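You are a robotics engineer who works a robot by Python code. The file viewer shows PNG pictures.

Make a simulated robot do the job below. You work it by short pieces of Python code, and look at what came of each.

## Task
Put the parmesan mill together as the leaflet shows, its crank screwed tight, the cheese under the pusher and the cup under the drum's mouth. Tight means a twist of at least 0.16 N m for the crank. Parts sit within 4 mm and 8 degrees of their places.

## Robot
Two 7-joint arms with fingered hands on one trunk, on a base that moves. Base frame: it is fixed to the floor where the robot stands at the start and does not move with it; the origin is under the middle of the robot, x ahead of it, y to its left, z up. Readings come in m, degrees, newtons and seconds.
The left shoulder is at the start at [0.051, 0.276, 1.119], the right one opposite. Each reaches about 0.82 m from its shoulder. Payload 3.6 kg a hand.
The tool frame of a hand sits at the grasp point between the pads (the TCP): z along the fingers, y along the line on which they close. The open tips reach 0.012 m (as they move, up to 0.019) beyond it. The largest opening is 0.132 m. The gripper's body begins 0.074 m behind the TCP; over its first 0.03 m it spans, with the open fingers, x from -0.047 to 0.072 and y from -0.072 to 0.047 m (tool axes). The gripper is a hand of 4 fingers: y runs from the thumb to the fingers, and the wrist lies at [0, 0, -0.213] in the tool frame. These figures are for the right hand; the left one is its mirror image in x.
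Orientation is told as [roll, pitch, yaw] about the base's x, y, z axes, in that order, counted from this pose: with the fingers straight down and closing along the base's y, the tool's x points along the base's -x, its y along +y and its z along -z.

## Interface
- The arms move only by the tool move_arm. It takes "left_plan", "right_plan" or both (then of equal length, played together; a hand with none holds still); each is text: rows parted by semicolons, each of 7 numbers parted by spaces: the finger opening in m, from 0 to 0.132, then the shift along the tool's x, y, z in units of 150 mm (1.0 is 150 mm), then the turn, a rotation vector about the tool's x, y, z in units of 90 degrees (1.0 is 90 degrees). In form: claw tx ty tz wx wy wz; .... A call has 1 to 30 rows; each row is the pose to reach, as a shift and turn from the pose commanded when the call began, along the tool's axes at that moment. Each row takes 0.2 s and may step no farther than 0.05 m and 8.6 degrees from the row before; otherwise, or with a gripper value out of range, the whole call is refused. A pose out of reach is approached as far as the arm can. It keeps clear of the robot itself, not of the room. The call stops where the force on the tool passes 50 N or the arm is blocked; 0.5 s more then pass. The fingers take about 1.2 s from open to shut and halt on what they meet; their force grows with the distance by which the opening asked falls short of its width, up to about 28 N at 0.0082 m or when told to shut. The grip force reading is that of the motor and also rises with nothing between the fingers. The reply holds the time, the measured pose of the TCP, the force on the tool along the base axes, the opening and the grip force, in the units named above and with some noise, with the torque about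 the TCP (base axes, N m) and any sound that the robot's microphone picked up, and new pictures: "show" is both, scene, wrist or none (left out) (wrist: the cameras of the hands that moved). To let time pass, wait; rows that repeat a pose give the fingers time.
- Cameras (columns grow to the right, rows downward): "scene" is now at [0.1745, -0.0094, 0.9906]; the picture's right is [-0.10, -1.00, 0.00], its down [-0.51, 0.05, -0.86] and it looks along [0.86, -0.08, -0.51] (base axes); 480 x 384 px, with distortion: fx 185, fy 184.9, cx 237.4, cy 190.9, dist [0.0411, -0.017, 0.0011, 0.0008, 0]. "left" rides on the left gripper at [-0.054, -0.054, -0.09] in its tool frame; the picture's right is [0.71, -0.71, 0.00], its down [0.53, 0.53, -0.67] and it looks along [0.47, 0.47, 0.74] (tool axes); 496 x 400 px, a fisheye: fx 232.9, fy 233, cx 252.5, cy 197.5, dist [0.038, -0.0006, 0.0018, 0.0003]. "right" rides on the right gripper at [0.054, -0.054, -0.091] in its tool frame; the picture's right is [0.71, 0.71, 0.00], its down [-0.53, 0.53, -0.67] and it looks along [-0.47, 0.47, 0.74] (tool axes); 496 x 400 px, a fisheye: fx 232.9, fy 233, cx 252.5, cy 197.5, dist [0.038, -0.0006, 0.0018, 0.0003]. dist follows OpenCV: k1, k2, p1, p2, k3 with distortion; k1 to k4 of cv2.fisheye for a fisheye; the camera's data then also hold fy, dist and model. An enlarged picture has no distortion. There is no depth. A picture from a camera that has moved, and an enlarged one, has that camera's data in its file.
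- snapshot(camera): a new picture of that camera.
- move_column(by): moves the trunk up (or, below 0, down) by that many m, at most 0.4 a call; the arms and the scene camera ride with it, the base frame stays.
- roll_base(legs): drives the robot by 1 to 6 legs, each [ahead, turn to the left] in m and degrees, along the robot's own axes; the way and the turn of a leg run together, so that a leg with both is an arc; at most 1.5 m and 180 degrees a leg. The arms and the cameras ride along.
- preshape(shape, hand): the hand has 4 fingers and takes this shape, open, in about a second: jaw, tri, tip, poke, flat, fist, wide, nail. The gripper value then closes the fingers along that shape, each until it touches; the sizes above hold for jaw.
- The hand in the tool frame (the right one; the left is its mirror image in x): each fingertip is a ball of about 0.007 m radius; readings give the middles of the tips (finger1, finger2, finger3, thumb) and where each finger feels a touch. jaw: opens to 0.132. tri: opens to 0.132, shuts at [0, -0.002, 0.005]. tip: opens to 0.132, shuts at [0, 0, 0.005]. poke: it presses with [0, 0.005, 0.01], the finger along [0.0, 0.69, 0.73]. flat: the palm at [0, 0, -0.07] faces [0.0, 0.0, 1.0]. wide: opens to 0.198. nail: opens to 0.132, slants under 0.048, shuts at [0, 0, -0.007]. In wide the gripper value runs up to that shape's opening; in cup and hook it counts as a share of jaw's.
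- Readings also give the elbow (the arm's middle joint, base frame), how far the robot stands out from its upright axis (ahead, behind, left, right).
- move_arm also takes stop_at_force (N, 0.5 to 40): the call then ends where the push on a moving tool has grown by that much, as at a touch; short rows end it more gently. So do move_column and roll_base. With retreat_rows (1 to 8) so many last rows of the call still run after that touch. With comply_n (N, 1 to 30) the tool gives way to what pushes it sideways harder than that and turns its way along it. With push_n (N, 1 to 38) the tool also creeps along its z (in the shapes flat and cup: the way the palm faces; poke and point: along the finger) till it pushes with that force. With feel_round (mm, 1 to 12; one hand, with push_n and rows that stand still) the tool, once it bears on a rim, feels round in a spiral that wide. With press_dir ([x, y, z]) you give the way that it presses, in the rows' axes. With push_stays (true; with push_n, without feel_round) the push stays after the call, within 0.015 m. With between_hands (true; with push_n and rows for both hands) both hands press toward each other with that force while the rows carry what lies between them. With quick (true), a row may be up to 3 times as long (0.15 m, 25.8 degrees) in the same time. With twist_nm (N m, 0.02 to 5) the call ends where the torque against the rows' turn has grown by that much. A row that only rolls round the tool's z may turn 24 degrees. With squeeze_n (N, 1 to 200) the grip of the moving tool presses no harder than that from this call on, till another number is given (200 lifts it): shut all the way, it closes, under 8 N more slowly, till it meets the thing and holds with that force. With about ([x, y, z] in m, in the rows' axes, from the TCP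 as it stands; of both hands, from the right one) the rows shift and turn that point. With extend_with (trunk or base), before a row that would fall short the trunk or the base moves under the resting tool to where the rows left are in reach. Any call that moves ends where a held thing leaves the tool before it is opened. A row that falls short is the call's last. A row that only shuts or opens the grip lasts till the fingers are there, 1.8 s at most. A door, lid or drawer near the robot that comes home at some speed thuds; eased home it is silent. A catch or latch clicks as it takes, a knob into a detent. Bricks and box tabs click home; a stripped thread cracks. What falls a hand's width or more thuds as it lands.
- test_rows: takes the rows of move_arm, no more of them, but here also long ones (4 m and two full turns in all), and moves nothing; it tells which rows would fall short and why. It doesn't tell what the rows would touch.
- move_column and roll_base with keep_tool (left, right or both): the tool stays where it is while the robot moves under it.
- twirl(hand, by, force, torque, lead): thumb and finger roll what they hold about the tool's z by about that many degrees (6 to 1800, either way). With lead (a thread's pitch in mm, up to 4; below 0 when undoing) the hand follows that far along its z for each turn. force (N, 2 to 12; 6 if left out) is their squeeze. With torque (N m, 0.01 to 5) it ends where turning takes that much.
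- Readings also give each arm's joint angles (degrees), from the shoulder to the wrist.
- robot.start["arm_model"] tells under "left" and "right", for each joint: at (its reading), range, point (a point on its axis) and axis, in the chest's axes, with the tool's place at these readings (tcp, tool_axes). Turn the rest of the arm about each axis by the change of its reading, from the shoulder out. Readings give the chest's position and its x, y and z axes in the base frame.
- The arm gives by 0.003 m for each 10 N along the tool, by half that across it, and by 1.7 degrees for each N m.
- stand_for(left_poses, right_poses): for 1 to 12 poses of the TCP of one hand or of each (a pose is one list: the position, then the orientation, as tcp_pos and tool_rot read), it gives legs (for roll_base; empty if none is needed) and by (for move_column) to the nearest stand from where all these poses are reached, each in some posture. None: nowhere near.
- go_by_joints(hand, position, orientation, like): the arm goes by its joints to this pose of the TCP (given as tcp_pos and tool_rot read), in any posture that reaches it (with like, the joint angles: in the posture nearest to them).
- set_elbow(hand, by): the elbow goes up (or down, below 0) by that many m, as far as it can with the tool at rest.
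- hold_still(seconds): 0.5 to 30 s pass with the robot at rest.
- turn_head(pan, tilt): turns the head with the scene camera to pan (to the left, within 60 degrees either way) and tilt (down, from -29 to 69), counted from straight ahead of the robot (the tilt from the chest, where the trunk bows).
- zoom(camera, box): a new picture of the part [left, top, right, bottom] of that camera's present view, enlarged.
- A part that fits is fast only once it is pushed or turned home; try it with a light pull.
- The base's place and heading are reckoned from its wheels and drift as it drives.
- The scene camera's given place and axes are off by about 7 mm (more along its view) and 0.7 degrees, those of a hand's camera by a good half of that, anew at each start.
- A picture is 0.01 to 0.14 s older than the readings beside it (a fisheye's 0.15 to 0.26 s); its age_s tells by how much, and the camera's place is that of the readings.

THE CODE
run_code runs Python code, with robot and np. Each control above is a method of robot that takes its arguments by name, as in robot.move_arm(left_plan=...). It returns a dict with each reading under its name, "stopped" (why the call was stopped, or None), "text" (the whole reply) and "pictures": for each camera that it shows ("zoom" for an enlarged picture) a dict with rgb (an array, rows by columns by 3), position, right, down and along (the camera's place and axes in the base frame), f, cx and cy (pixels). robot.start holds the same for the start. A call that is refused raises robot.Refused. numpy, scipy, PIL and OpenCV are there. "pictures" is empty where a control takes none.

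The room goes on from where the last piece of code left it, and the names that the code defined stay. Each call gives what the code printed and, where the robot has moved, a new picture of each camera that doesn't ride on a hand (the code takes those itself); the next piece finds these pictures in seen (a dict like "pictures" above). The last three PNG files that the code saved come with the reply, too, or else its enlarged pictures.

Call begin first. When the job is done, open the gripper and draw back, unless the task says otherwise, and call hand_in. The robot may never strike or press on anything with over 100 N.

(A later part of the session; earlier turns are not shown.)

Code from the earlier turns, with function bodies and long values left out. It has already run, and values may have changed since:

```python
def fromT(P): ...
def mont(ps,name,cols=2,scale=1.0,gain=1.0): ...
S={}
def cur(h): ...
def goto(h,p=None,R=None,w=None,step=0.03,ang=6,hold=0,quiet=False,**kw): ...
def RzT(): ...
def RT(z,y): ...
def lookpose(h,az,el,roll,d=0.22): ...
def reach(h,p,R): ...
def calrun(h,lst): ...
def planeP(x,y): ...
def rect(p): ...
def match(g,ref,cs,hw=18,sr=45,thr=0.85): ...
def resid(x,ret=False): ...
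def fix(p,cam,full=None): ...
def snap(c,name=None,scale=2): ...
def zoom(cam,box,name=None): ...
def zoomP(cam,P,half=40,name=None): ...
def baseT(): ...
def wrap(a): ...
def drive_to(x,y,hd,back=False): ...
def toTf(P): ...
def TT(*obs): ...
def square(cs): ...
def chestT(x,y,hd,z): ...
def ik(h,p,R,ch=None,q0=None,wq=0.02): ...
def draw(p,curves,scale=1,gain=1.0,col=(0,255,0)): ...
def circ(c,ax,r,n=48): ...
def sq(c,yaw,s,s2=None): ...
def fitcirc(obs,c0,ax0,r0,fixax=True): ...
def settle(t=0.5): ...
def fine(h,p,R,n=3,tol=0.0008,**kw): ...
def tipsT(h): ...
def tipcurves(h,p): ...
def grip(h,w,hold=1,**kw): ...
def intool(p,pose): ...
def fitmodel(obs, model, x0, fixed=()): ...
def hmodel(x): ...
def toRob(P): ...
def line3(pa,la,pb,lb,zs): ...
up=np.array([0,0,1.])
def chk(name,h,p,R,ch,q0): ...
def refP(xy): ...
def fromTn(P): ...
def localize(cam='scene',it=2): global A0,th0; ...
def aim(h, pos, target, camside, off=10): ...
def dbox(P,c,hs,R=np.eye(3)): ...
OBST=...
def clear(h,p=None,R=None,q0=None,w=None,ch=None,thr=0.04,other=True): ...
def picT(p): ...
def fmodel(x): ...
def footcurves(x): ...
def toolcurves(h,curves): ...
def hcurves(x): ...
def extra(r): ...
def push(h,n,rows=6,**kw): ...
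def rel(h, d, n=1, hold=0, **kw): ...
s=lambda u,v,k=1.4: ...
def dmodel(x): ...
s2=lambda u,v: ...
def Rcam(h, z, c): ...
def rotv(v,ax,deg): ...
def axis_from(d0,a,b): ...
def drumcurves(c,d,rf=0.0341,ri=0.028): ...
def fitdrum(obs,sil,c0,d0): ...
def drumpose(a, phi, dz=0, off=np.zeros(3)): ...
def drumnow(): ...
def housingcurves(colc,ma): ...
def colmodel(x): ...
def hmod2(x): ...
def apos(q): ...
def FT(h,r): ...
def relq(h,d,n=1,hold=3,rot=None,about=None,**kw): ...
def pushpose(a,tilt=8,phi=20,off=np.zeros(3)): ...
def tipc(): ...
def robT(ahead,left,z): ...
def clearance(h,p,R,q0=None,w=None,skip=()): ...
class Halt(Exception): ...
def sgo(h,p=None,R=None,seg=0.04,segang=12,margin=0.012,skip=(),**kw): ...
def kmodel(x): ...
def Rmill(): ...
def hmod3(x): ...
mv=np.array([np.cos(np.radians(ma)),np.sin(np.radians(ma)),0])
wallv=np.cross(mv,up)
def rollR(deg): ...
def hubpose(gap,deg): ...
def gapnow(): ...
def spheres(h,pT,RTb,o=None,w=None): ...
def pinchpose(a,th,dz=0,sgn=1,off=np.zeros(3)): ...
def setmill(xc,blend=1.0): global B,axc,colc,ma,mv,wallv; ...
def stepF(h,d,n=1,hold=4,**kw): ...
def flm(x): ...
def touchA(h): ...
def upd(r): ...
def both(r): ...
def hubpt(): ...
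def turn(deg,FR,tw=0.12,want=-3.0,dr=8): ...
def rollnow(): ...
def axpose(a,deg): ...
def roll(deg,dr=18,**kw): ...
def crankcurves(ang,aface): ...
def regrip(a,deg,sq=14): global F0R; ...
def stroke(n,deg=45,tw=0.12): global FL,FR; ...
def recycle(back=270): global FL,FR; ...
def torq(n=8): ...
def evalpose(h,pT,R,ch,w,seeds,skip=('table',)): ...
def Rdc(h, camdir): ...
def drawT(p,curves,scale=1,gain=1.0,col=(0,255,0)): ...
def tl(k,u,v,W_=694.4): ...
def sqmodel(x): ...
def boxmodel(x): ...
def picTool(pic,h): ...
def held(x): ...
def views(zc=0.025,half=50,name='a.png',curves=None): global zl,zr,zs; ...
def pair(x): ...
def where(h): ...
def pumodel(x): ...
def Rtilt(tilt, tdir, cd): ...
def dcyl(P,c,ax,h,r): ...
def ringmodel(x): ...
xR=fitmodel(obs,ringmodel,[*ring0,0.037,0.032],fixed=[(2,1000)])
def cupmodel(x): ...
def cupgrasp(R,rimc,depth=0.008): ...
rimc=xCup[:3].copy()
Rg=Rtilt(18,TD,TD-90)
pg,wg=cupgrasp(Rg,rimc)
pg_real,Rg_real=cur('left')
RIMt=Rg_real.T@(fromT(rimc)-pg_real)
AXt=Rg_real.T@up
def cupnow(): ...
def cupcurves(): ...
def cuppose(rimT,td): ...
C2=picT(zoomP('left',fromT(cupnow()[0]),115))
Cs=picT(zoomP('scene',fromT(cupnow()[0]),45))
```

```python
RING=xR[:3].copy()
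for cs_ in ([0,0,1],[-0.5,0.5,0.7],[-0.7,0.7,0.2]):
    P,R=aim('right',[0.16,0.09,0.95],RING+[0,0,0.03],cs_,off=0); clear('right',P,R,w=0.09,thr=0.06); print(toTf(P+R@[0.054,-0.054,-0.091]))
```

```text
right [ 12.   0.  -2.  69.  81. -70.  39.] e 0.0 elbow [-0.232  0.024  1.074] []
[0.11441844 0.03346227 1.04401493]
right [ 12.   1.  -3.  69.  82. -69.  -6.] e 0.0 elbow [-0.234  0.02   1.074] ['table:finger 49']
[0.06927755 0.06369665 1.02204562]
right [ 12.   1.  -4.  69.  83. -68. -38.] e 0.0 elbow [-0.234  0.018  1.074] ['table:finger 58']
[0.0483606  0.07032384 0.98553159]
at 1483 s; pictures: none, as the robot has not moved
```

```python
P1,R1=aim('right',[0.19,0.05,1.04],RING+[0,0,0.03],[0,0,1],off=0)
sgo('right',P1,R1,margin=0.03,step=0.03,segang=20,ang=7)
P,R=aim('right',[0.16,0.09,0.955],RING+[0,0,0.03],[-0.5,0.5,0.7],off=-5)
sgo('right',P,R,margin=0.025,step=0.02,segang=20,ang=7,w=0.11)
RIMZ=0.854+0.0497
def cupat(a,dz,lat=0): return cuppose(np.r_[RING[:2]+a*mv[:2]+lat*wallv[:2],RIMZ+dz],103.1)
sgo('left',*cupat(0.045,0.10),margin=0.012,step=0.015)
sgo('left',*cupat(0.040,0.022),margin=0.012,step=0.012,seg=0.03); where('left')
def cviews(curves=True,half=50):
    global C2,Cr,Cl,Cf
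    C2=picT(zoomP('left',fromT(cupnow()[0]-0.02*up),125)); Cr=picT(zoomP('right',fromT(RING+[0,0,0.035]),half)); Cl=picT(snap('left')); Cf=picT(snap('right'))
    cv=cupcurves()+[circ(RING,up,0.037)] if curves else []
    mont([drawT(C2,cv),drawT(Cr,cv),Cl,Cf],'a.png',2,1.4,1.4)
cviews()
```

```text
right [ 25.  10.  -7.  78.  74. -81.  63.] e 0.0 elbow [-0.183 -0.045  1.108] []
right [  9.   4.  -9.  77.  79. -62.   2.] e 0.0 elbow [-0.252  0.012  1.071] []
left [  66.   59.  -92.   96. -100.   42.   46.] e 0.0 elbow [0.236 0.651 1.34 ] ['mill:finger 28']
left [  59.   50.  -93.   83. -102.   36.   42.] e 0.0 elbow [0.23  0.625 1.287] ['box:finger 23', 'mill:finger 29']
left [0.3317 0.3469 0.9102] F [-0.2  0.1 -1.3] w 0.0771
at 1499 s; pictures: scene, a.png
```

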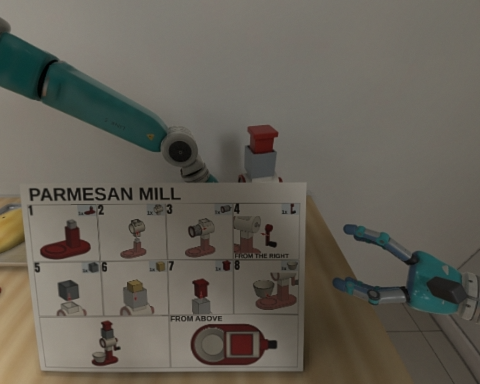

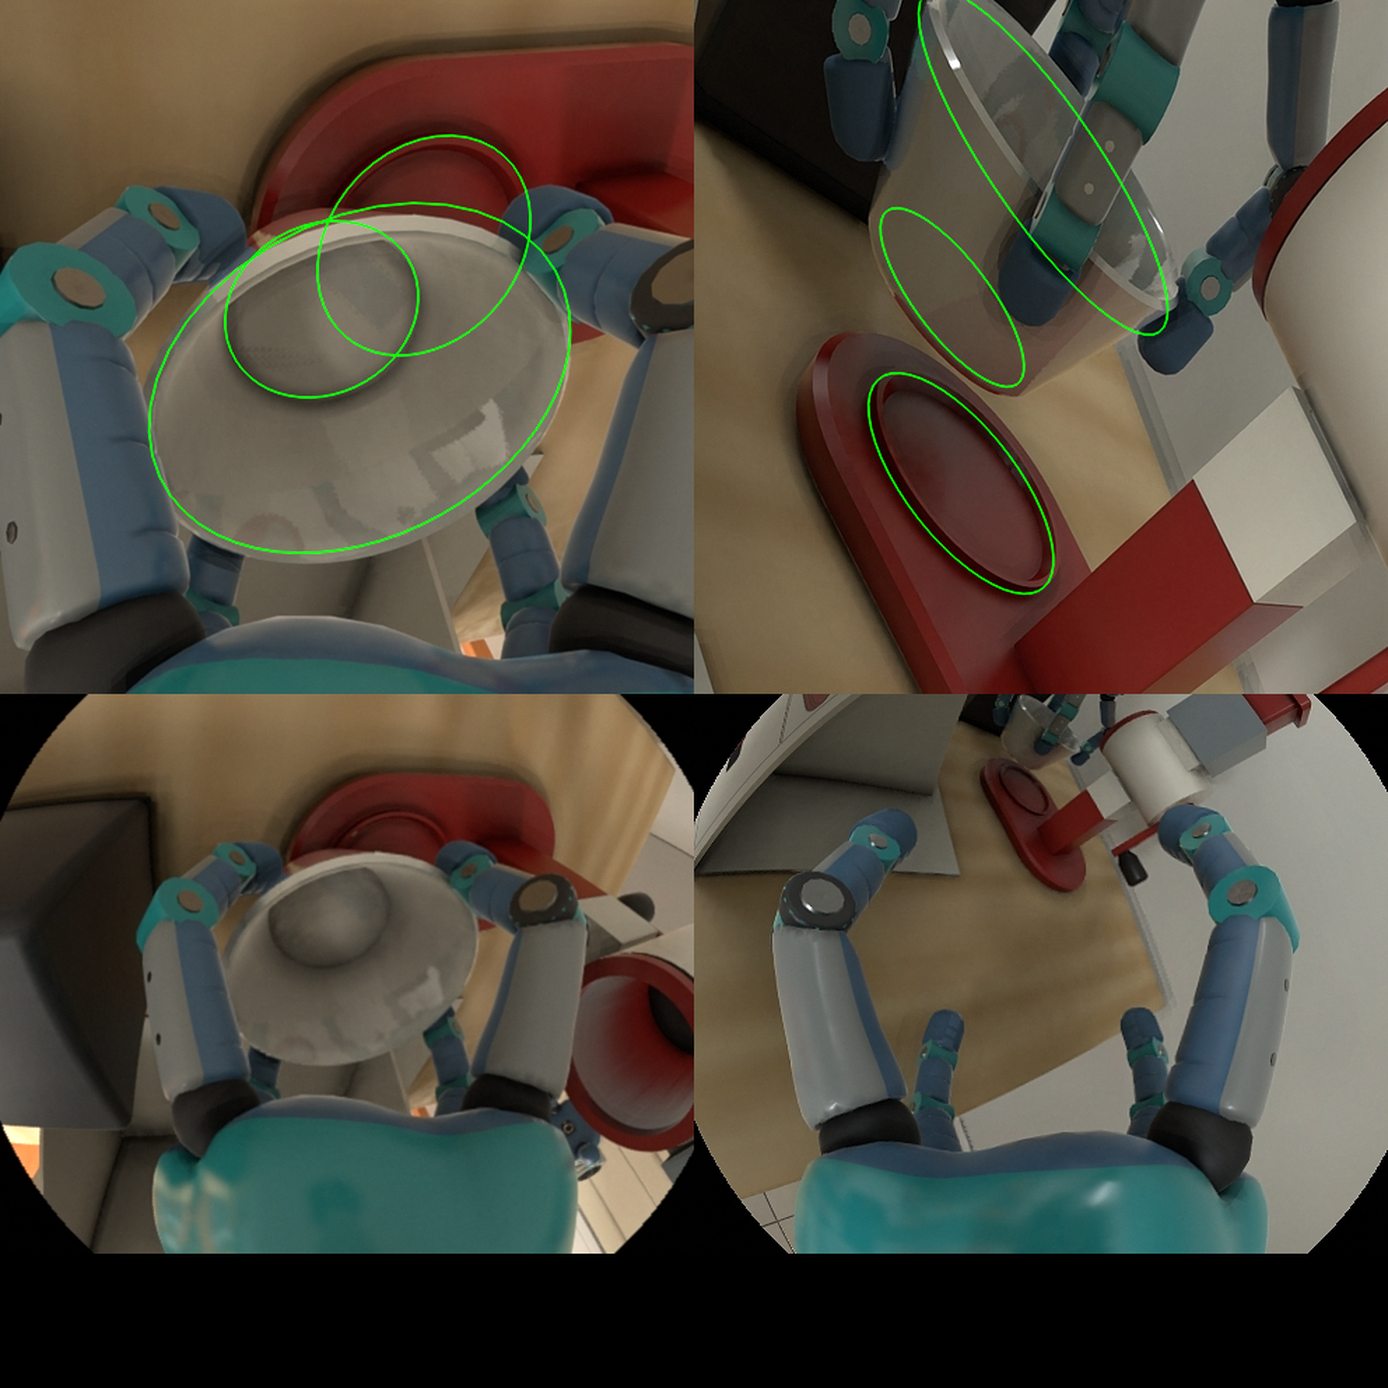

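```python
P,R=aim('right',[0.165,0.11,0.975],RING+[0,0,0.03],[-0.5,0.5,0.7],off=8)
sgo('right',P,R,margin=0.025,step=0.02,segang=20,ang=5); where('left'); print(S['left_gripper_force'],S['left_touch'])
cviews(False,50)
```

```text
right [ 13.   3.  -9.  72.  84. -68.  -0.] e 0.0 elbow [-0.229  0.009  1.076] ['leaf:finger 36']
left [0.331  0.3464 0.9097] F [-0.1  0.1 -1.1] w 0.0772
5.3 [[-0.0409, 0.0006, 0.0037], [0.0002, 0.0403, 0.005], [0.0394, 0.0, 0.0016], [0.0001, -0.0446, -0.0075]]
at 1501 s; pictures: scene, a.png
```

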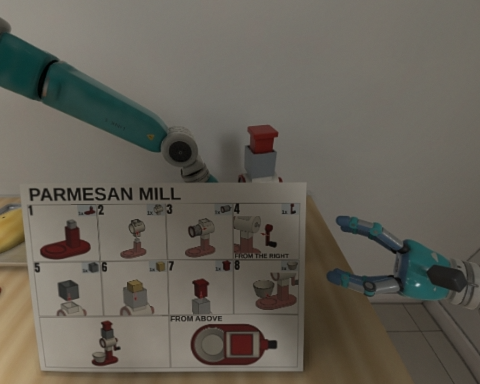

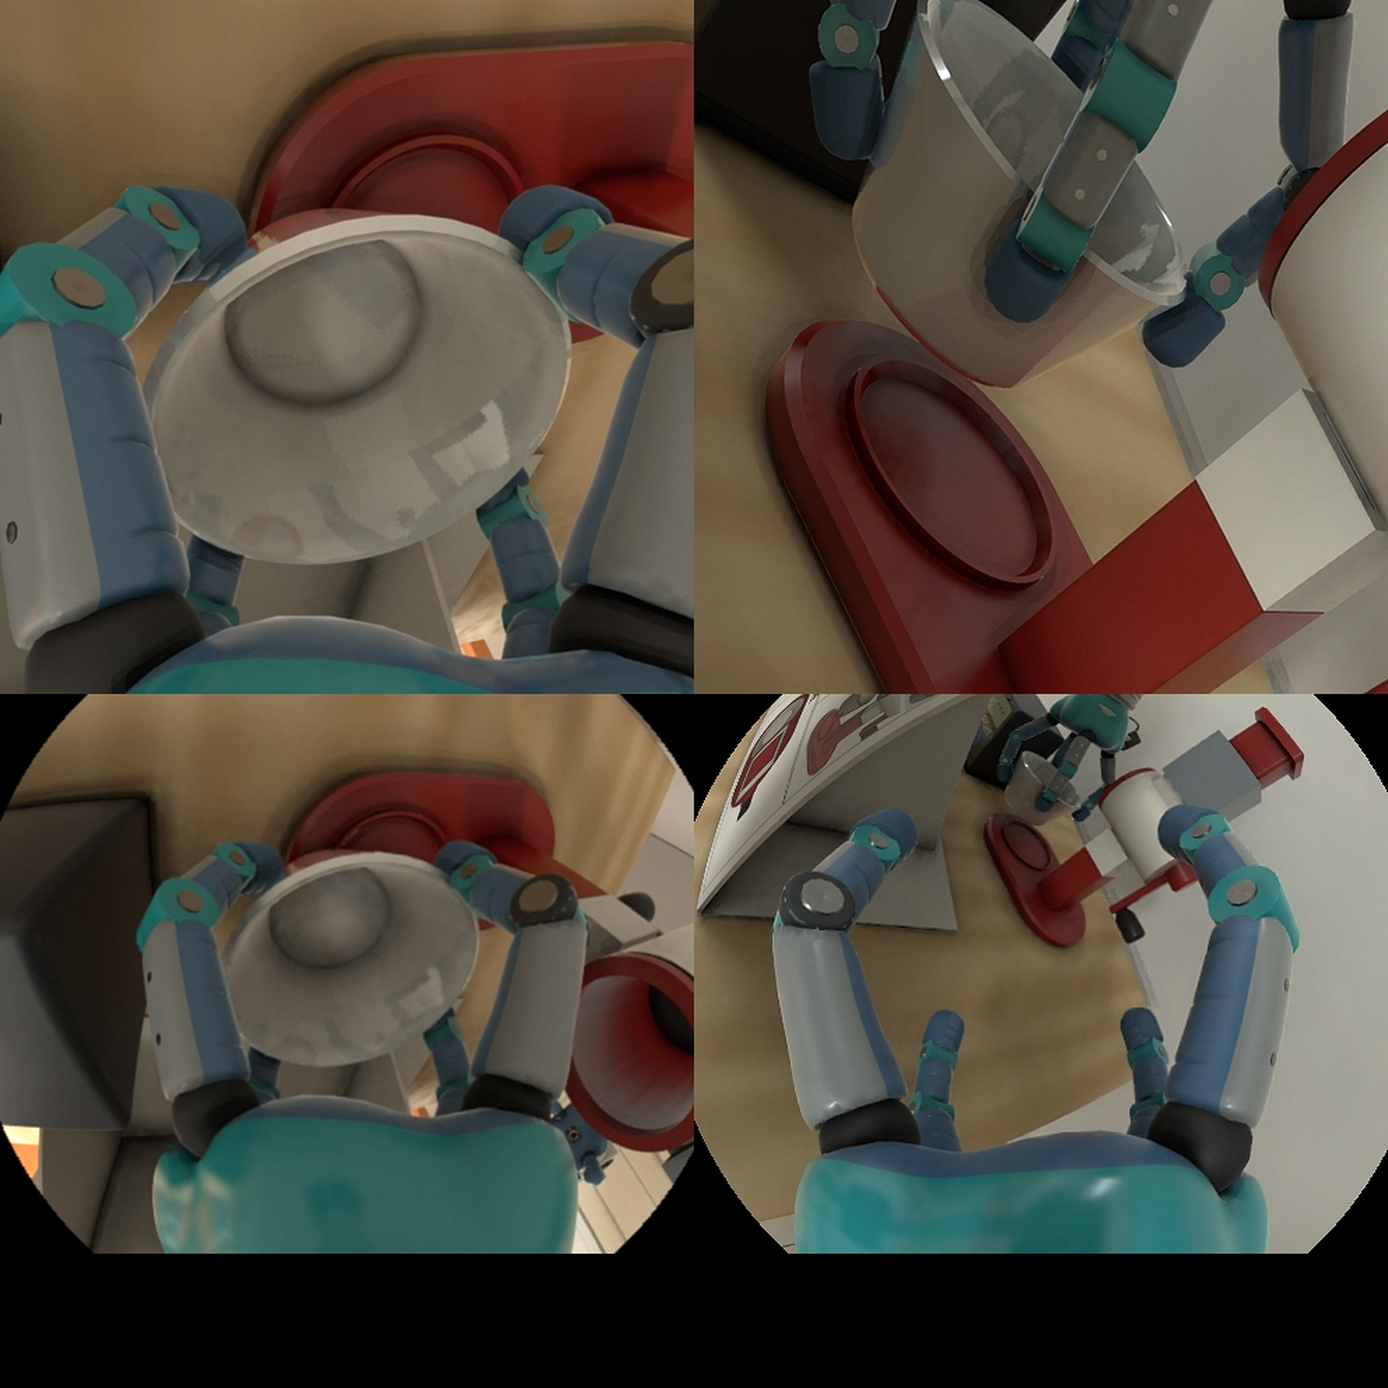

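```python
HB=0.048
def cupring(x):
    M={}
    ax=np.array([x[3],x[4],1.0]); ax/=np.linalg.norm(ax)
    for c in range(2):
        sh=np.array(x[5+3*c:8+3*c]); r=np.array(x[:3])+sh
        M[(c,'rim')]=circ(r,ax,0.046,180); M[(c,'floor')]=circ(r-0.0424*ax,ax,0.0271,180); M[(c,'bot')]=circ(r-x[11]*ax,ax,x[12],180)
        M[(c,'ring')]=circ(RING+sh,up,0.037,180)
    return M
obs=[(C2,(0,'rim'),[tl(0,*q) for q in [(400,214),(300,236),(215,290),(160,355),(190,530),(320,564),(450,526),(545,440),(571,350),(480,226)]]),
     (C2,(0,'floor'),[tl(0,*q) for q in [(229,325),(310,405),(421,300),(385,378)]]),
     (C2,(0,'ring'),[tl(0,*q) for q in [(445,135),(380,153),(340,195),(505,160)]]),
     (Cr,(1,'rim'),[tl(1,*q) for q in [(920,25),(945,90),(1000,178),(1120,289),(1168,306),(1185,280),(1165,210),(1020,35)]]),
     (Cr,(1,'bot'),[tl(1,*q) for q in [(853,222),(875,283),(930,352),(1000,387)]]),
     (Cr,(1,'ring'),[tl(1,*q) for q in [(880,360),(856,395),(1025,582),(1055,545),(990,420),(920,512)]])]
c0,ax0=cupnow()
xq=fitmodel(obs,cupring,[*c0,0,0]+[0]*6+[0.048,0.0305],fixed=[(i,200) for i in range(5,11)]+[(11,300),(12,300)])
print('shift',(xq[:3]-c0)*1000,'tilt',np.degrees(xq[3:5]),'along mv,wallv',np.degrees(xq[3:5]@mv[:2]),np.degrees(xq[3:5]@wallv[:2]))
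M=cupring(xq)
mont([drawT(q,[M[(i,k)] for k in('rim','floor','bot','ring')]) for i,q in enumerate((C2,Cr))],'a.png',2,1.4,1.4)
```

```text
x [ 3.282e-01  3.517e-01  9.270e-01 -1.600e-03  3.390e-02 -0.000e+00
  5.000e-04 -1.000e-04  4.400e-03  2.800e-03 -1.600e-03  4.870e-02
  3.010e-02] rms 0.54 max 2.04
shift [-1.03162635  1.42489282  2.83910932] tilt [-0.08959799  1.9435932 ] along mv,wallv 1.9133205653531848 0.3532516519481148
at 1501 s; pictures: a.png
```

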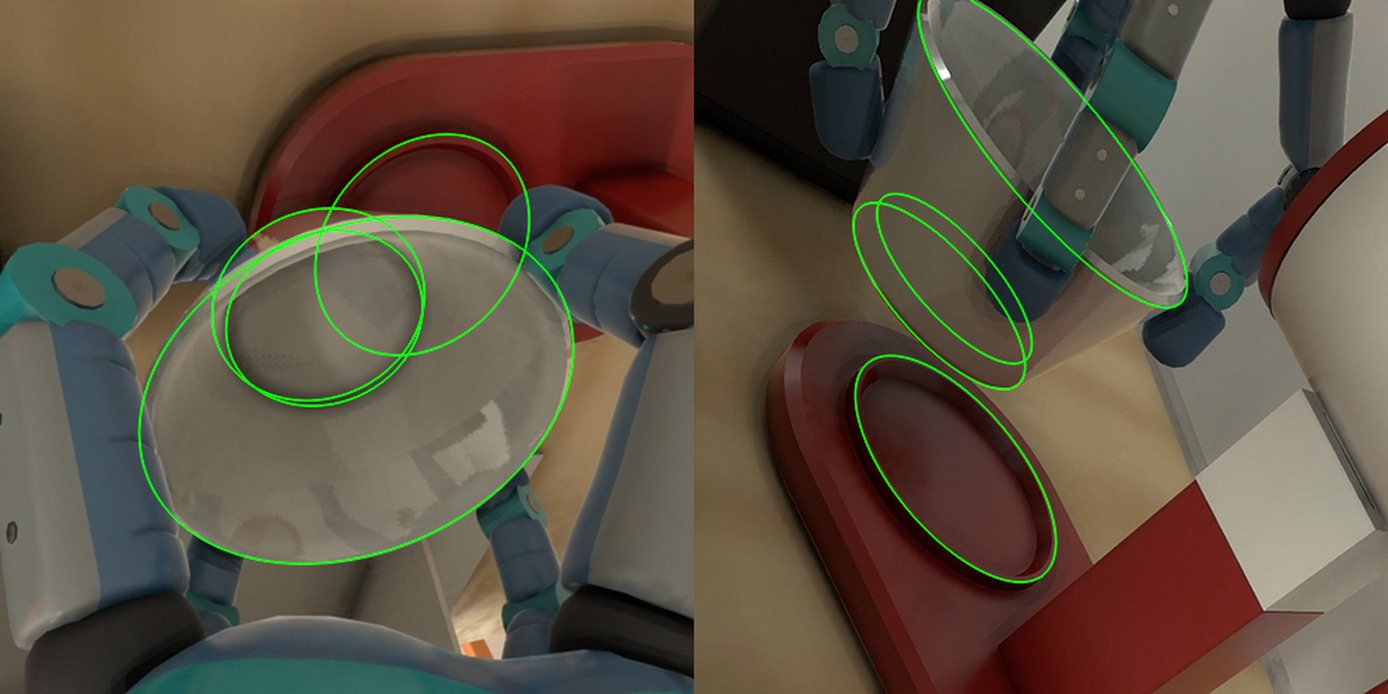

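```python
p,R=cur('left'); ax=np.array([xq[3],xq[4],1.0]); ax/=np.linalg.norm(ax)
RIMt=R.T@(fromT(xq[:3])-p); AXt=R.T@(RzT()@ax); BOTt=RIMt-0.049*AXt
RC2=Rtilt(17.2,103.1,13.1)
def botat(a,z,lat=0): return fromT(np.r_[RING[:2]+a*mv[:2]+lat*wallv[:2],z])-RC2@BOTt,RC2
def botnow():
    p,R=cur('left'); b=toTf(p+R@BOTt); print('bottom: along mv %.1f, wall %.1f, z %.4f'%((b-RING)@mv*1000,(b-RING)@wallv*1000,b[2])); return b
clear('left',*botat(0,0.868),thr=0.03); clear('left',*botat(0,0.853),thr=0.03)
r=goto('left',*botat(0.015,0.870),step=0.006,stop_at_force=2.5,quiet=True); print(r['stopped']); where('left'); botnow()
if not r['stopped']:
    r=goto('left',*botat(0.001,0.866),step=0.004,stop_at_force=2.0,quiet=True); print(r['stopped'],extra(r)); where('left'); botnow()
cviews(False,55)
```

```text
left [ 60.  42. -92.  74. -99.  38.  39.] e 0.0 elbow [0.23  0.584 1.271] ['mill:finger -1']
left [ 58.  41. -92.  70. -99.  37.  38.] e 0.0 elbow [0.226 0.579 1.26 ] ['table:finger 24', 'mill:finger 8']
None
left [0.3384 0.3219 0.9046] F [-0.1  0.  -1.2] w 0.0774
bottom: along mv 14.3, wall 0.3, z 0.8730
None []
left [0.3417 0.3087 0.8985] F [-0.2  0.4 -1.3] w 0.0773
bottom: along mv 1.0, wall 0.5, z 0.8669
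at 1505 s; pictures: scene, a.png
```

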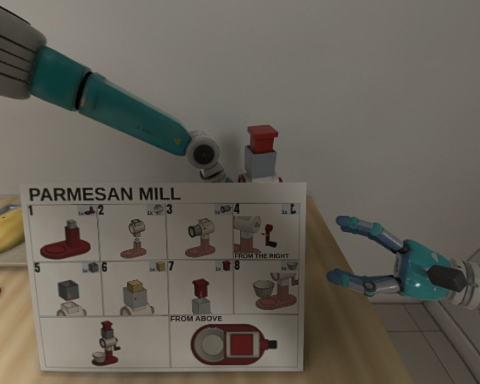

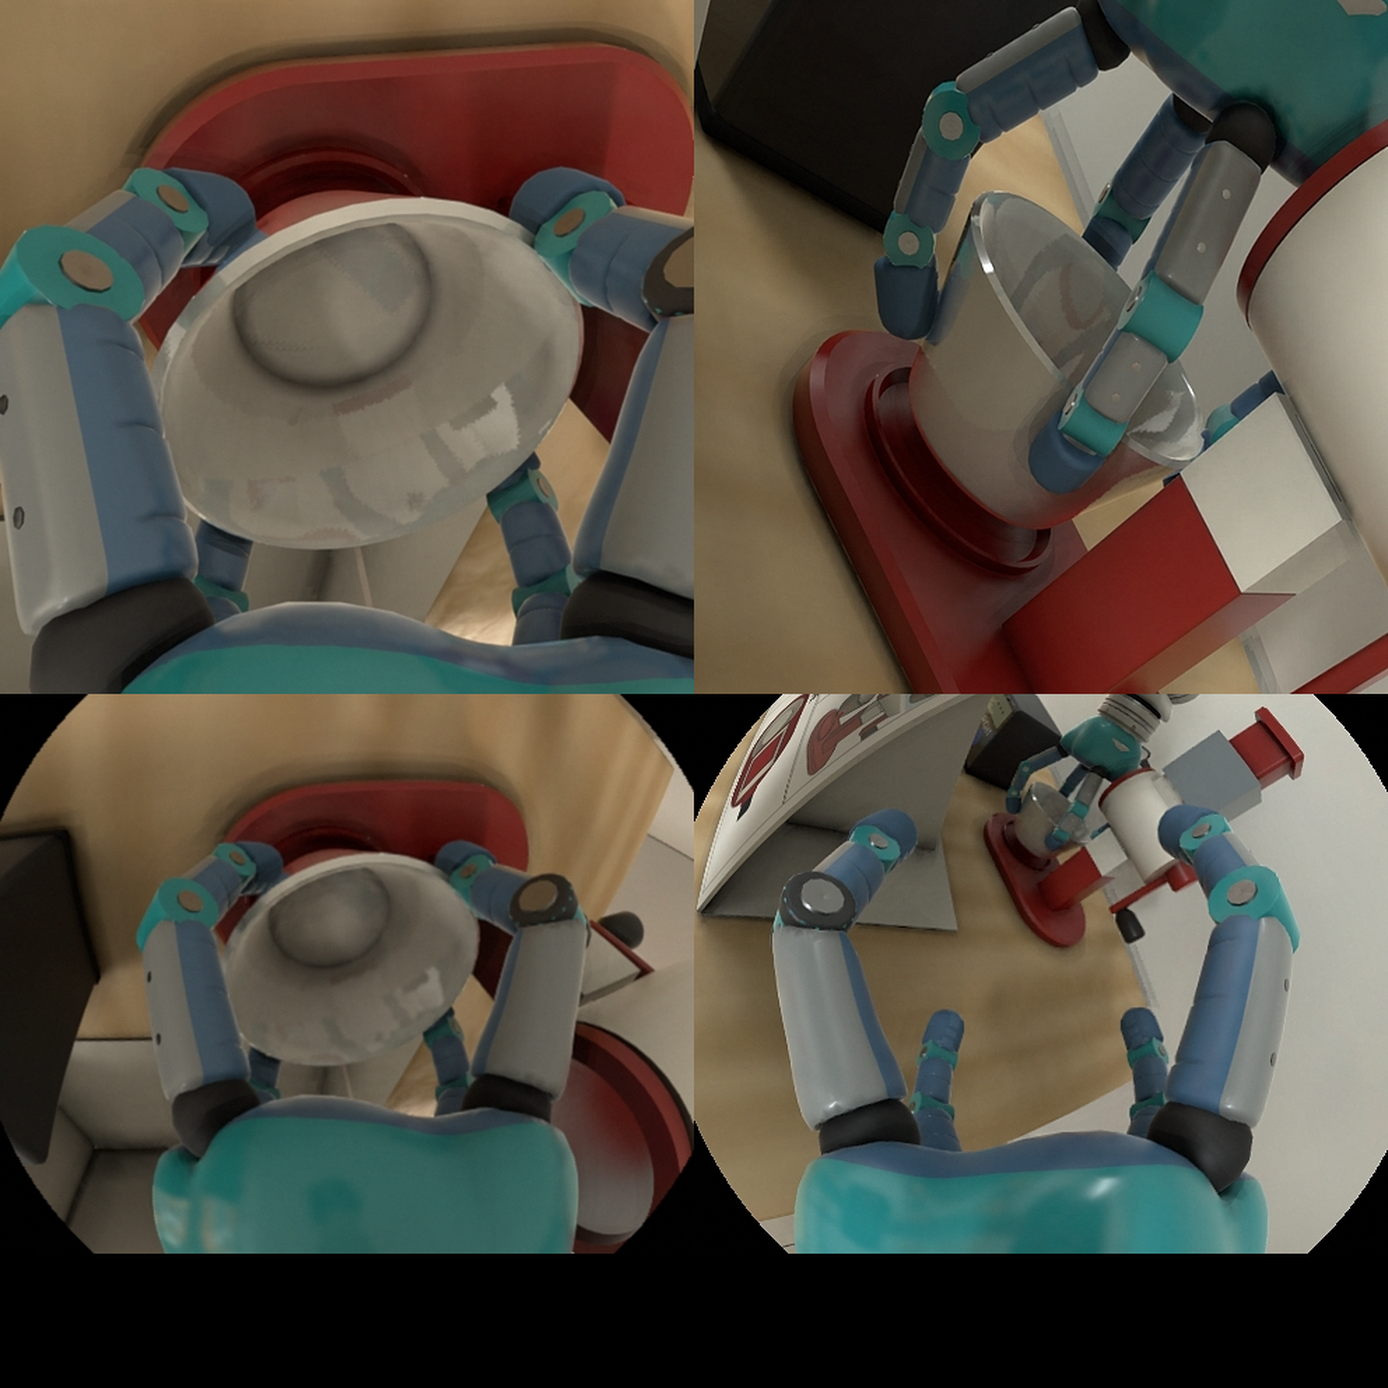

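```python
for i in range(7):
    r=relq('left',[0,0,-0.003],n=2,hold=2,stop_at_force=2.5); print(r['stopped'],extra(r),end=' '); p=where('left'); b=botnow()
    F=np.array(S['left_mean force'])@RzT()
    if r['stopped'] or F[2]>-0.3 or np.linalg.norm(F[:2])>1.5: break
    if i==1: break
cviews(False,35)
```

```text
None [] left [0.3402 0.3087 0.8944] F [ 0.2 -0.3 -1.4] w 0.0773
bottom: along mv 1.4, wall -1.0, z 0.8628
None [] left [0.3405 0.3083 0.8908] F [ 0.5  0.5 -1.3] w 0.0769
bottom: along mv 1.0, wall -0.7, z 0.8592
at 1509 s; pictures: scene, a.png
```

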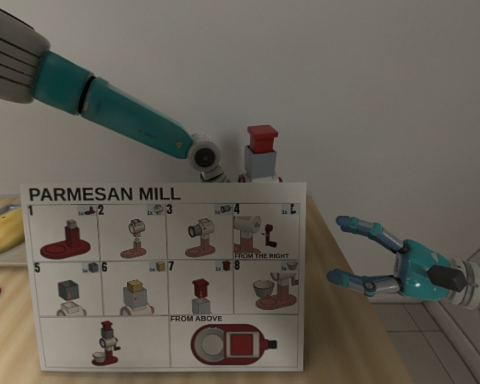

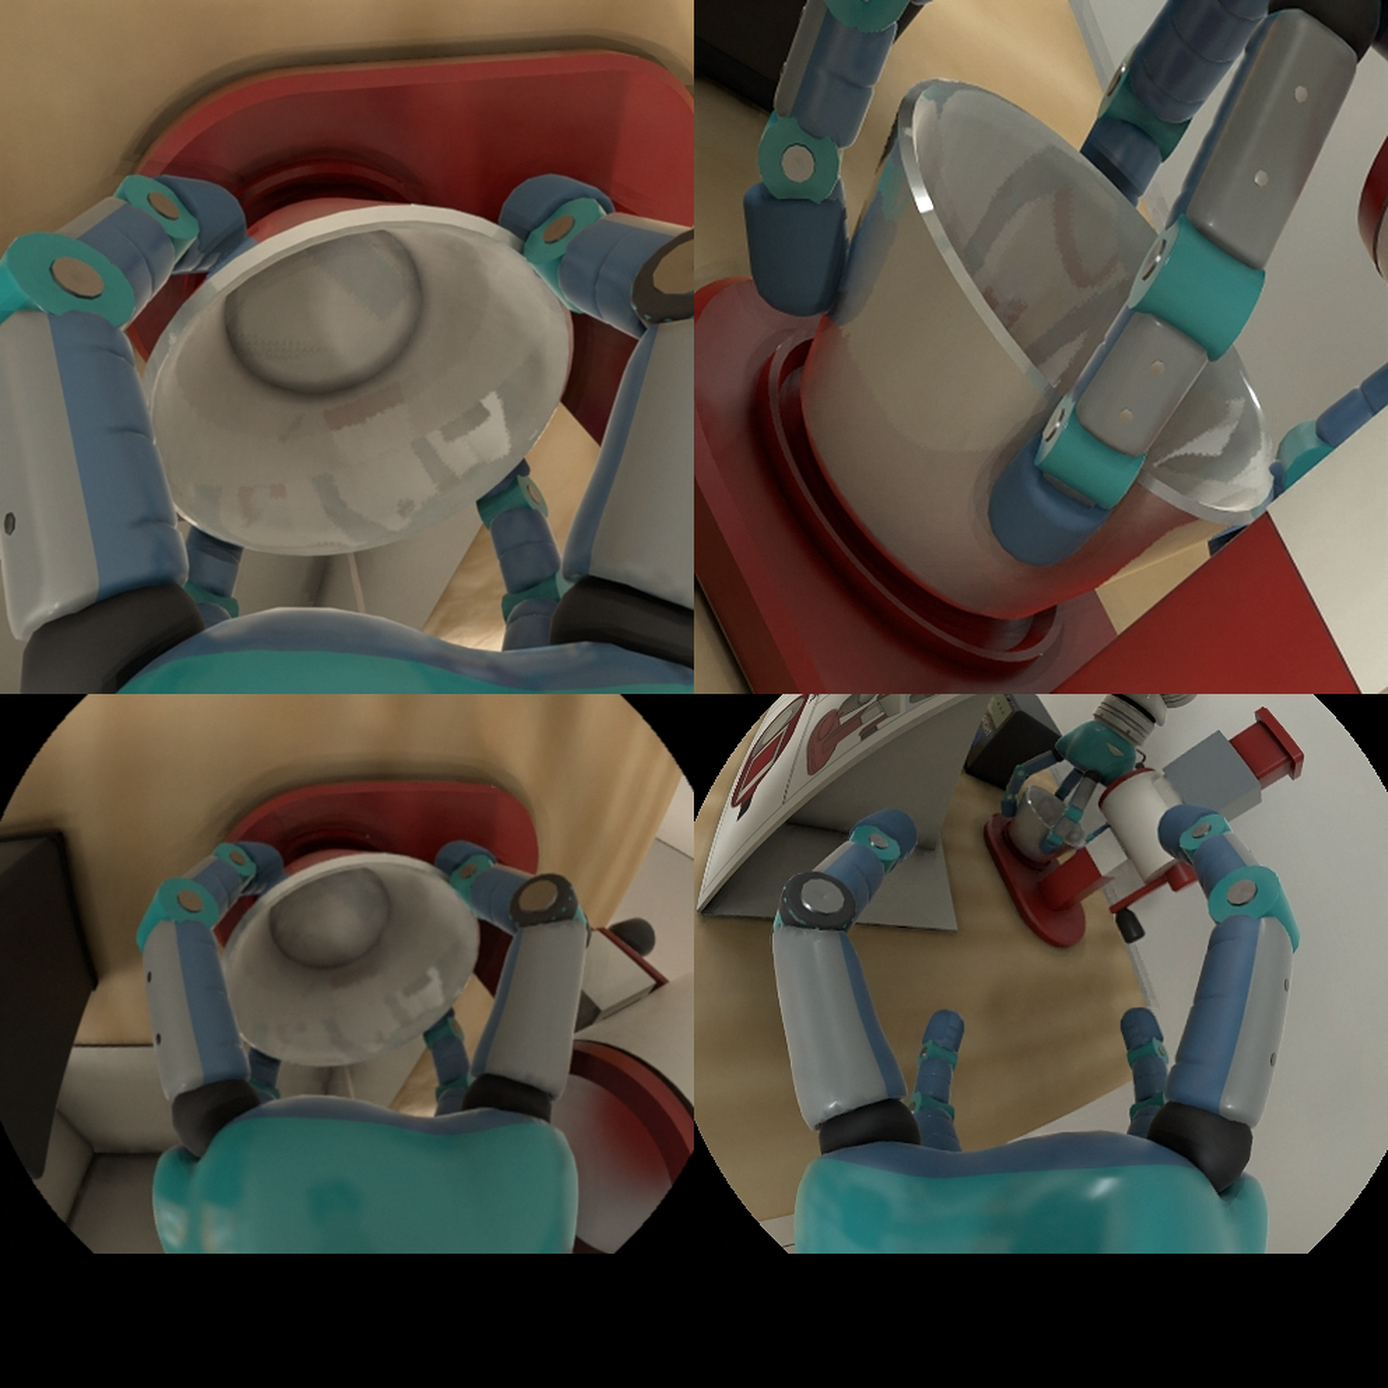

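```python
for i in range(6):
    r=relq('left',[0,0,-0.0025],n=2,hold=2,stop_at_force=2.5); print(r['stopped'],extra(r),end=' '); p=where('left'); b=botnow()
    F=np.array(S['left_mean force'])@RzT()
    if r['stopped'] or F[2]>-0.3 or np.linalg.norm(F[:2])>1.5: break
print(S['left_touch'])
cviews(False,35)
```

```text
None [] left [0.3401 0.3098 0.8894] F [-0.1  0.2 -1. ] w 0.0769
bottom: along mv 2.5, wall -0.9, z 0.8578
None [] left [0.3395 0.3077 0.8863] F [-0.1  0.3  1.1] w 0.0769
bottom: along mv 0.8, wall -1.9, z 0.8547
[[-0.0398, 0.0012, 0.005], [0.0004, 0.0407, 0.0046], [0.0394, 0.0004, 0.0024], [0.0002, -0.0444, -0.0084]]
at 1512 s; pictures: scene, a.png
```

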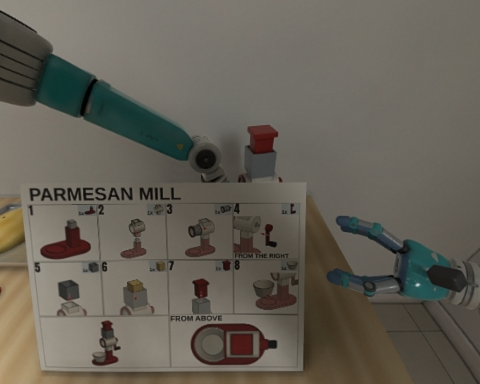

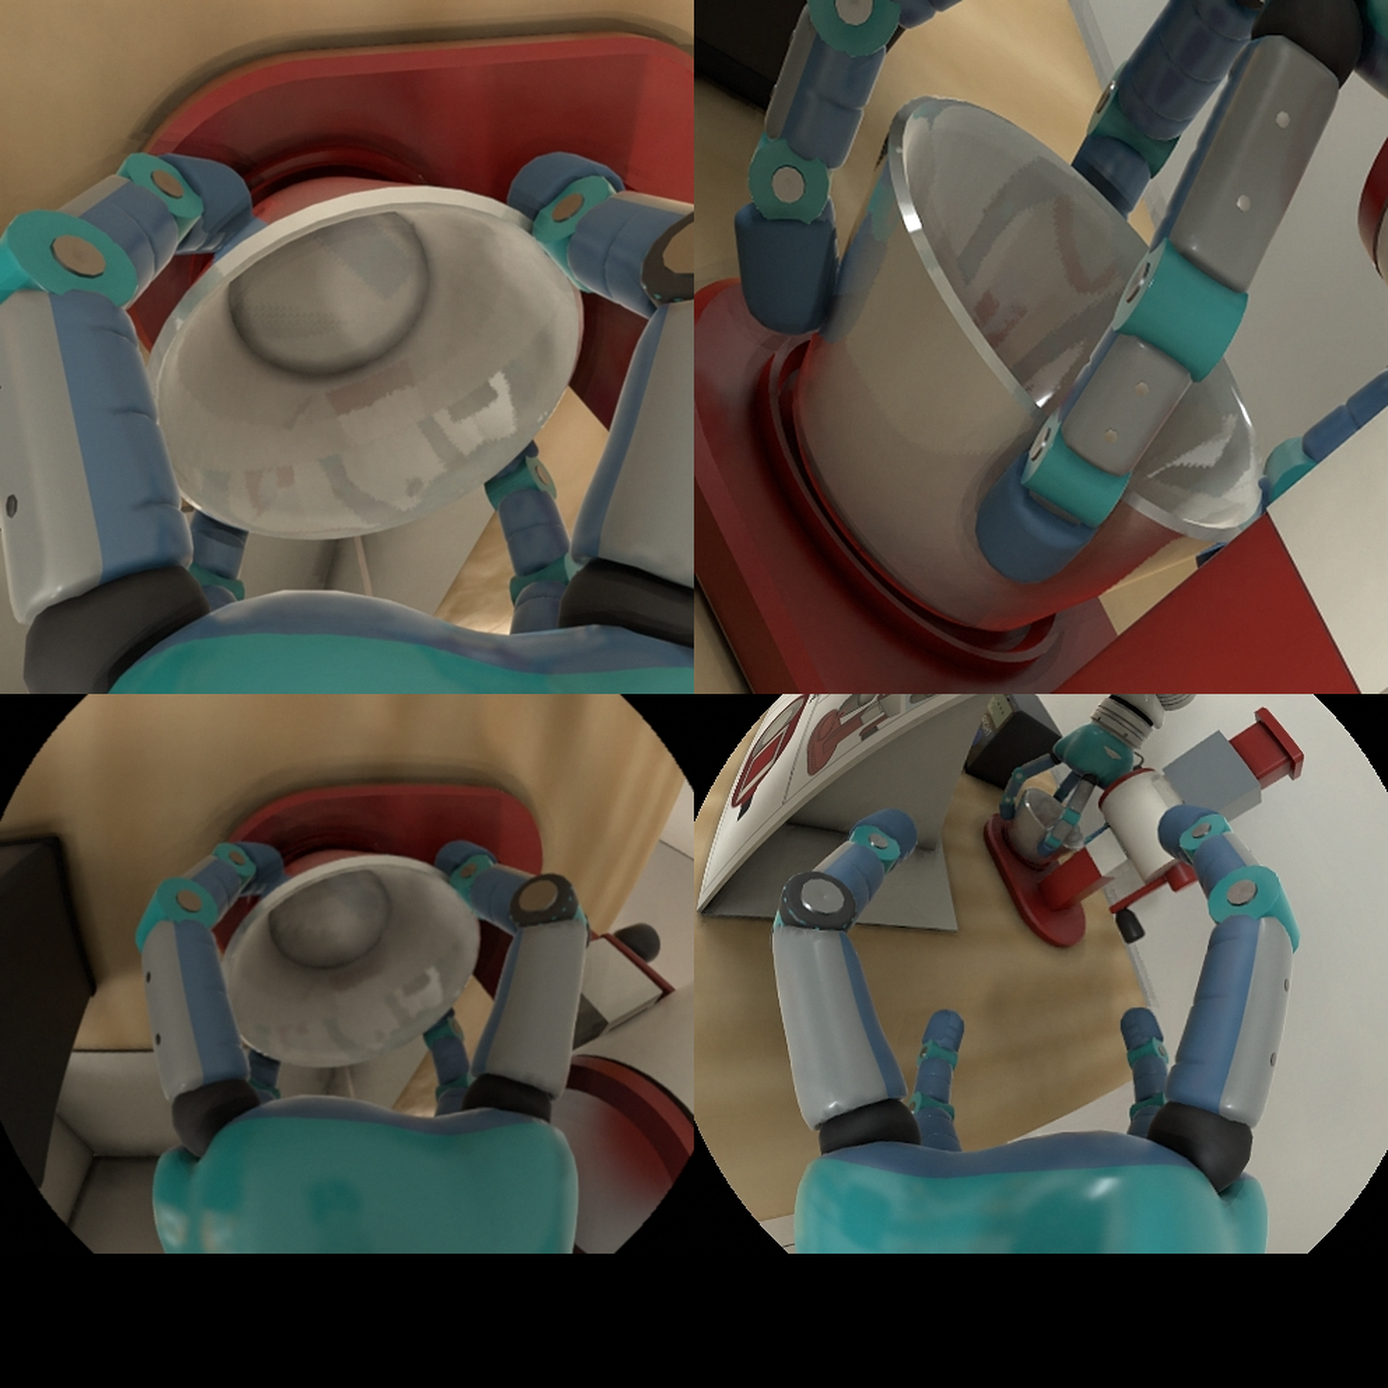

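```python
r=grip('left',0.075,hold=2,squeeze_n=2); where('left')
r=grip('left',0.090,hold=3); print(extra(r)); where('left')
cviews(False,35)
p,R=cur('left')
for w in (0.098,0.104):
  for d in (0,0.01,0.02,0.03,0.04,0.06):
    nm,P,rr=spheres('left',toTf(p-d*R[:,2]),R,None,w); dm=OBST['mill'](P)-rr
    rim=np.r_[RING[:2],0.9025]; tips=P[[0,5,10,15]]
    g=[(np.hypot(np.linalg.norm((t-rim)[:2])-0.046,max(t[2]-rim[2],0)) if t[2]>rim[2] else np.linalg.norm((t-rim)[:2])-(0.046-0.32*(rim[2]-t[2])))-0.008 for t in tips]
    print(w,d,'mill',round(dm.min()*1000,1),nm[np.argmin(dm)],np.argmin(dm),'cup',np.round(np.array(g)*1000,1))
```

```text
left w 0.0791 gf 1.7 F [-1.4, 0.2, 1.2] None [[-0.0451, -0.0005, 0.0051], [0.0001, 0.0461, 0.005], [0.0437, 0.0001, 0.0051], [-0.0003, -0.047, 0.005]] ['left_touch: [[-0.0409, 0.0005, 0.0039], [0.0004, 0.0407, 0.0052], [0.04, -0.0001, 0.0018], [-0.0001, -0.0443, -0.0079]]']
left [0.3392 0.3077 0.8871] F [-0.5 -0.3  1. ] w 0.0792
left w 0.0892 gf 0.0 F [-0.2, -1.0, -0.1] None [[-0.0503, 0.0003, 0.0052], [0.0002, 0.0513, 0.0052], [0.0521, 0.0006, 0.0048], [0.0001, -0.0517, 0.0054]] []
[]
left [0.3408 0.3094 0.8867] F [-0.  -0.1  0. ] w 0.0892
0.098 0 mill 7.5 finger 3 cup [5.4 7.1 9.6 7.7]
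0.098 0.01 mill 3.4 finger 3 cup [0.5 6.1 8.4 2.8]
0.098 0.02 mill 3.0 finger 3 cup [4.  5.1 7.4 5.4]
0.098 0.03 mill 5.3 finger 3 cup [12.2  4.2  6.4 12.9]
0.098 0.04 mill 2.6 finger 2 cup [21.4  6.6  8.5 21.7]
0.098 0.06 mill 0.7 finger 2 cup [40.4 22.9 24.  40.4]
0.104 0 mill 7.5 finger 3 cup [ 8.2 10.3 12.7 10.4]
0.104 0.01 mill 3.2 finger 3 cup [ 3.4  9.2 11.6  5.7]
0.104 0.02 mill 2.6 finger 3 cup [ 6.3  8.2 10.5  7.9]
0.104 0.03 mill 4.7 finger 3 cup [13.6  7.3  9.5 14.6]
0.104 0.04 mill 3.3 finger 2 cup [22.4  9.1 11.1 22.9]
0.104 0.06 mill 0.7 finger 2 cup [41.1 24.2 25.5 41.2]
at 1516 s; pictures: scene, a.png
```

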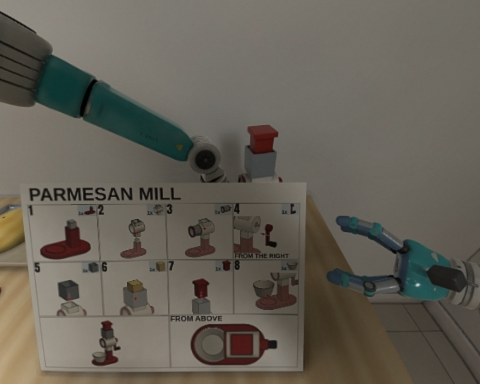

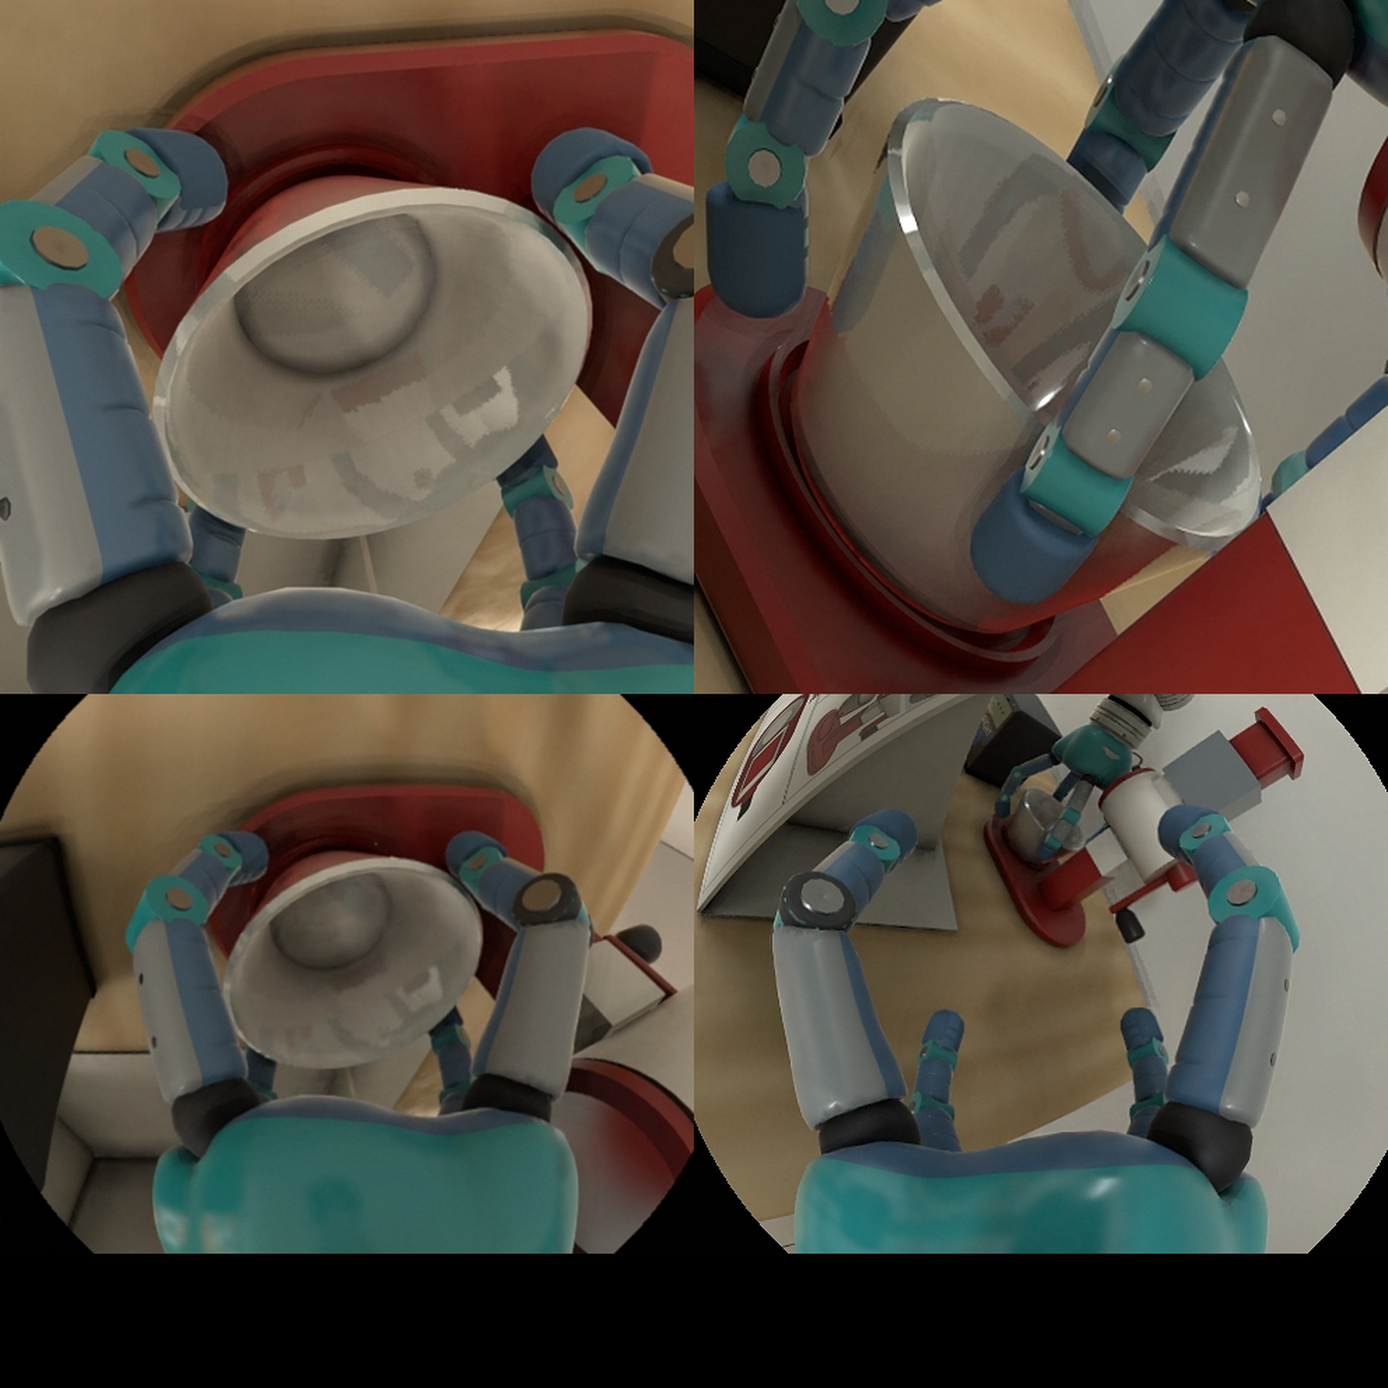

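```python
p,R=cur('left'); pT=toTf(p); w=0.114
path=[(0.0,0.0),(0.004,0.009),(0.009,0.018),(0.019,0.028),(0.031,0.040),(0.043,0.06),(0.05,0.09)]
ok=True
for da,dz in path:
    nm,P,rr=spheres('left',pT+da*mv+dz*up,R,None,w); dm=OBST['mill'](P)-rr; db=OBST['box'](P)-rr
    rim=np.r_[RING[:2],0.9025]; tips=P[[0,5,10,15]]
    g=[(np.hypot(np.linalg.norm((t-rim)[:2])-0.046,max(t[2]-rim[2],0)) if t[2]>rim[2] else np.linalg.norm((t-rim)[:2])-(0.046-0.32*(rim[2]-t[2])))-0.008 for t in tips]
    print(da,dz,'mill',round(dm.min()*1000,1),np.argmin(dm),'box',round(db.min()*1000),'cup',np.round(np.array(g)*1000,1))
    ok&=dm.min()>0.002 and min(g)>0.003 and db.min()>0.006
print(ok)
if ok:
    r=grip('left',0.102,hold=2); r=grip('left',w,hold=2); print(extra(r))
    for da,dz in path[1:]:
        r=goto('left',fromT(pT+da*mv+dz*up),R,step=0.005,stop_at_force=2.0,quiet=True); print(r['stopped'],extra(r),toTf(cur('left')[0]).round(4),FT('left',r).round(1))
        if r['stopped']: break
    settle(); C2=picT(zoomP('left',fromT(RING+[0,0,0.03]),90)); Cr=picT(zoomP('right',fromT(RING+[0,0,0.06]),60)); mont([C2,Cr],'a.png',2,1.4,1.4)
```

```text
0.0 0.0 mill 7.5 3 box 52 cup [12.7 15.5 17.9 15. ]
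0.004 0.009 mill 4.0 3 box 48 cup [ 7.6 15.4 17.7  9.9]
0.009 0.018 mill 5.1 3 box 44 cup [ 8.2 16.1 18.3 10. ]
0.019 0.028 mill 11.1 2 box 34 cup [13.6 20.6 22.6 14.4]
0.031 0.04 mill 13.3 2 box 22 cup [24.7 29.2 30.9 24.8]
0.043 0.06 mill 20.9 1 box 14 cup [44.8 45.9 47.2 44.7]
0.05 0.09 mill 22.2 0 box 20 cup [74.8 69.5 70.4 74.7]
True
left w 0.1004 gf 0.1 F [0.6, -0.2, 0.5] None [[-0.0569, -0.0012, 0.0047], [0.0002, 0.0574, 0.0055], [0.0567, 0.0004, 0.005], [-0.0005, -0.0568, 0.0052]] []
left w 0.1137 gf 0.1 F [-0.1, 0.4, -0.5] None [[-0.0639, 0.0009, 0.0042], [-0.0001, 0.0629, 0.0046], [0.0629, 0.0009, 0.0066], [-0.0002, -0.064, 0.0048]] []
[]
None [] [0.3406 0.3136 0.8951] [-0.3 -0.4  0.4]
None [] [0.3388 0.3167 0.904 ] [ 0.2  0.  -0.7]
None [] [0.3372 0.3279 0.9161] [ 0.1 -0.2 -1. ]
None [] [0.3329 0.3393 0.9276] [-0.1  0.   0.7]
None [] [0.3314 0.3519 0.946 ] [ 0.3  0.2 -0.2]
None [] [0.3302 0.3596 0.9745] [-0.3 -0.4 -0.7]
at 1526 s; pictures: scene, a.png
```

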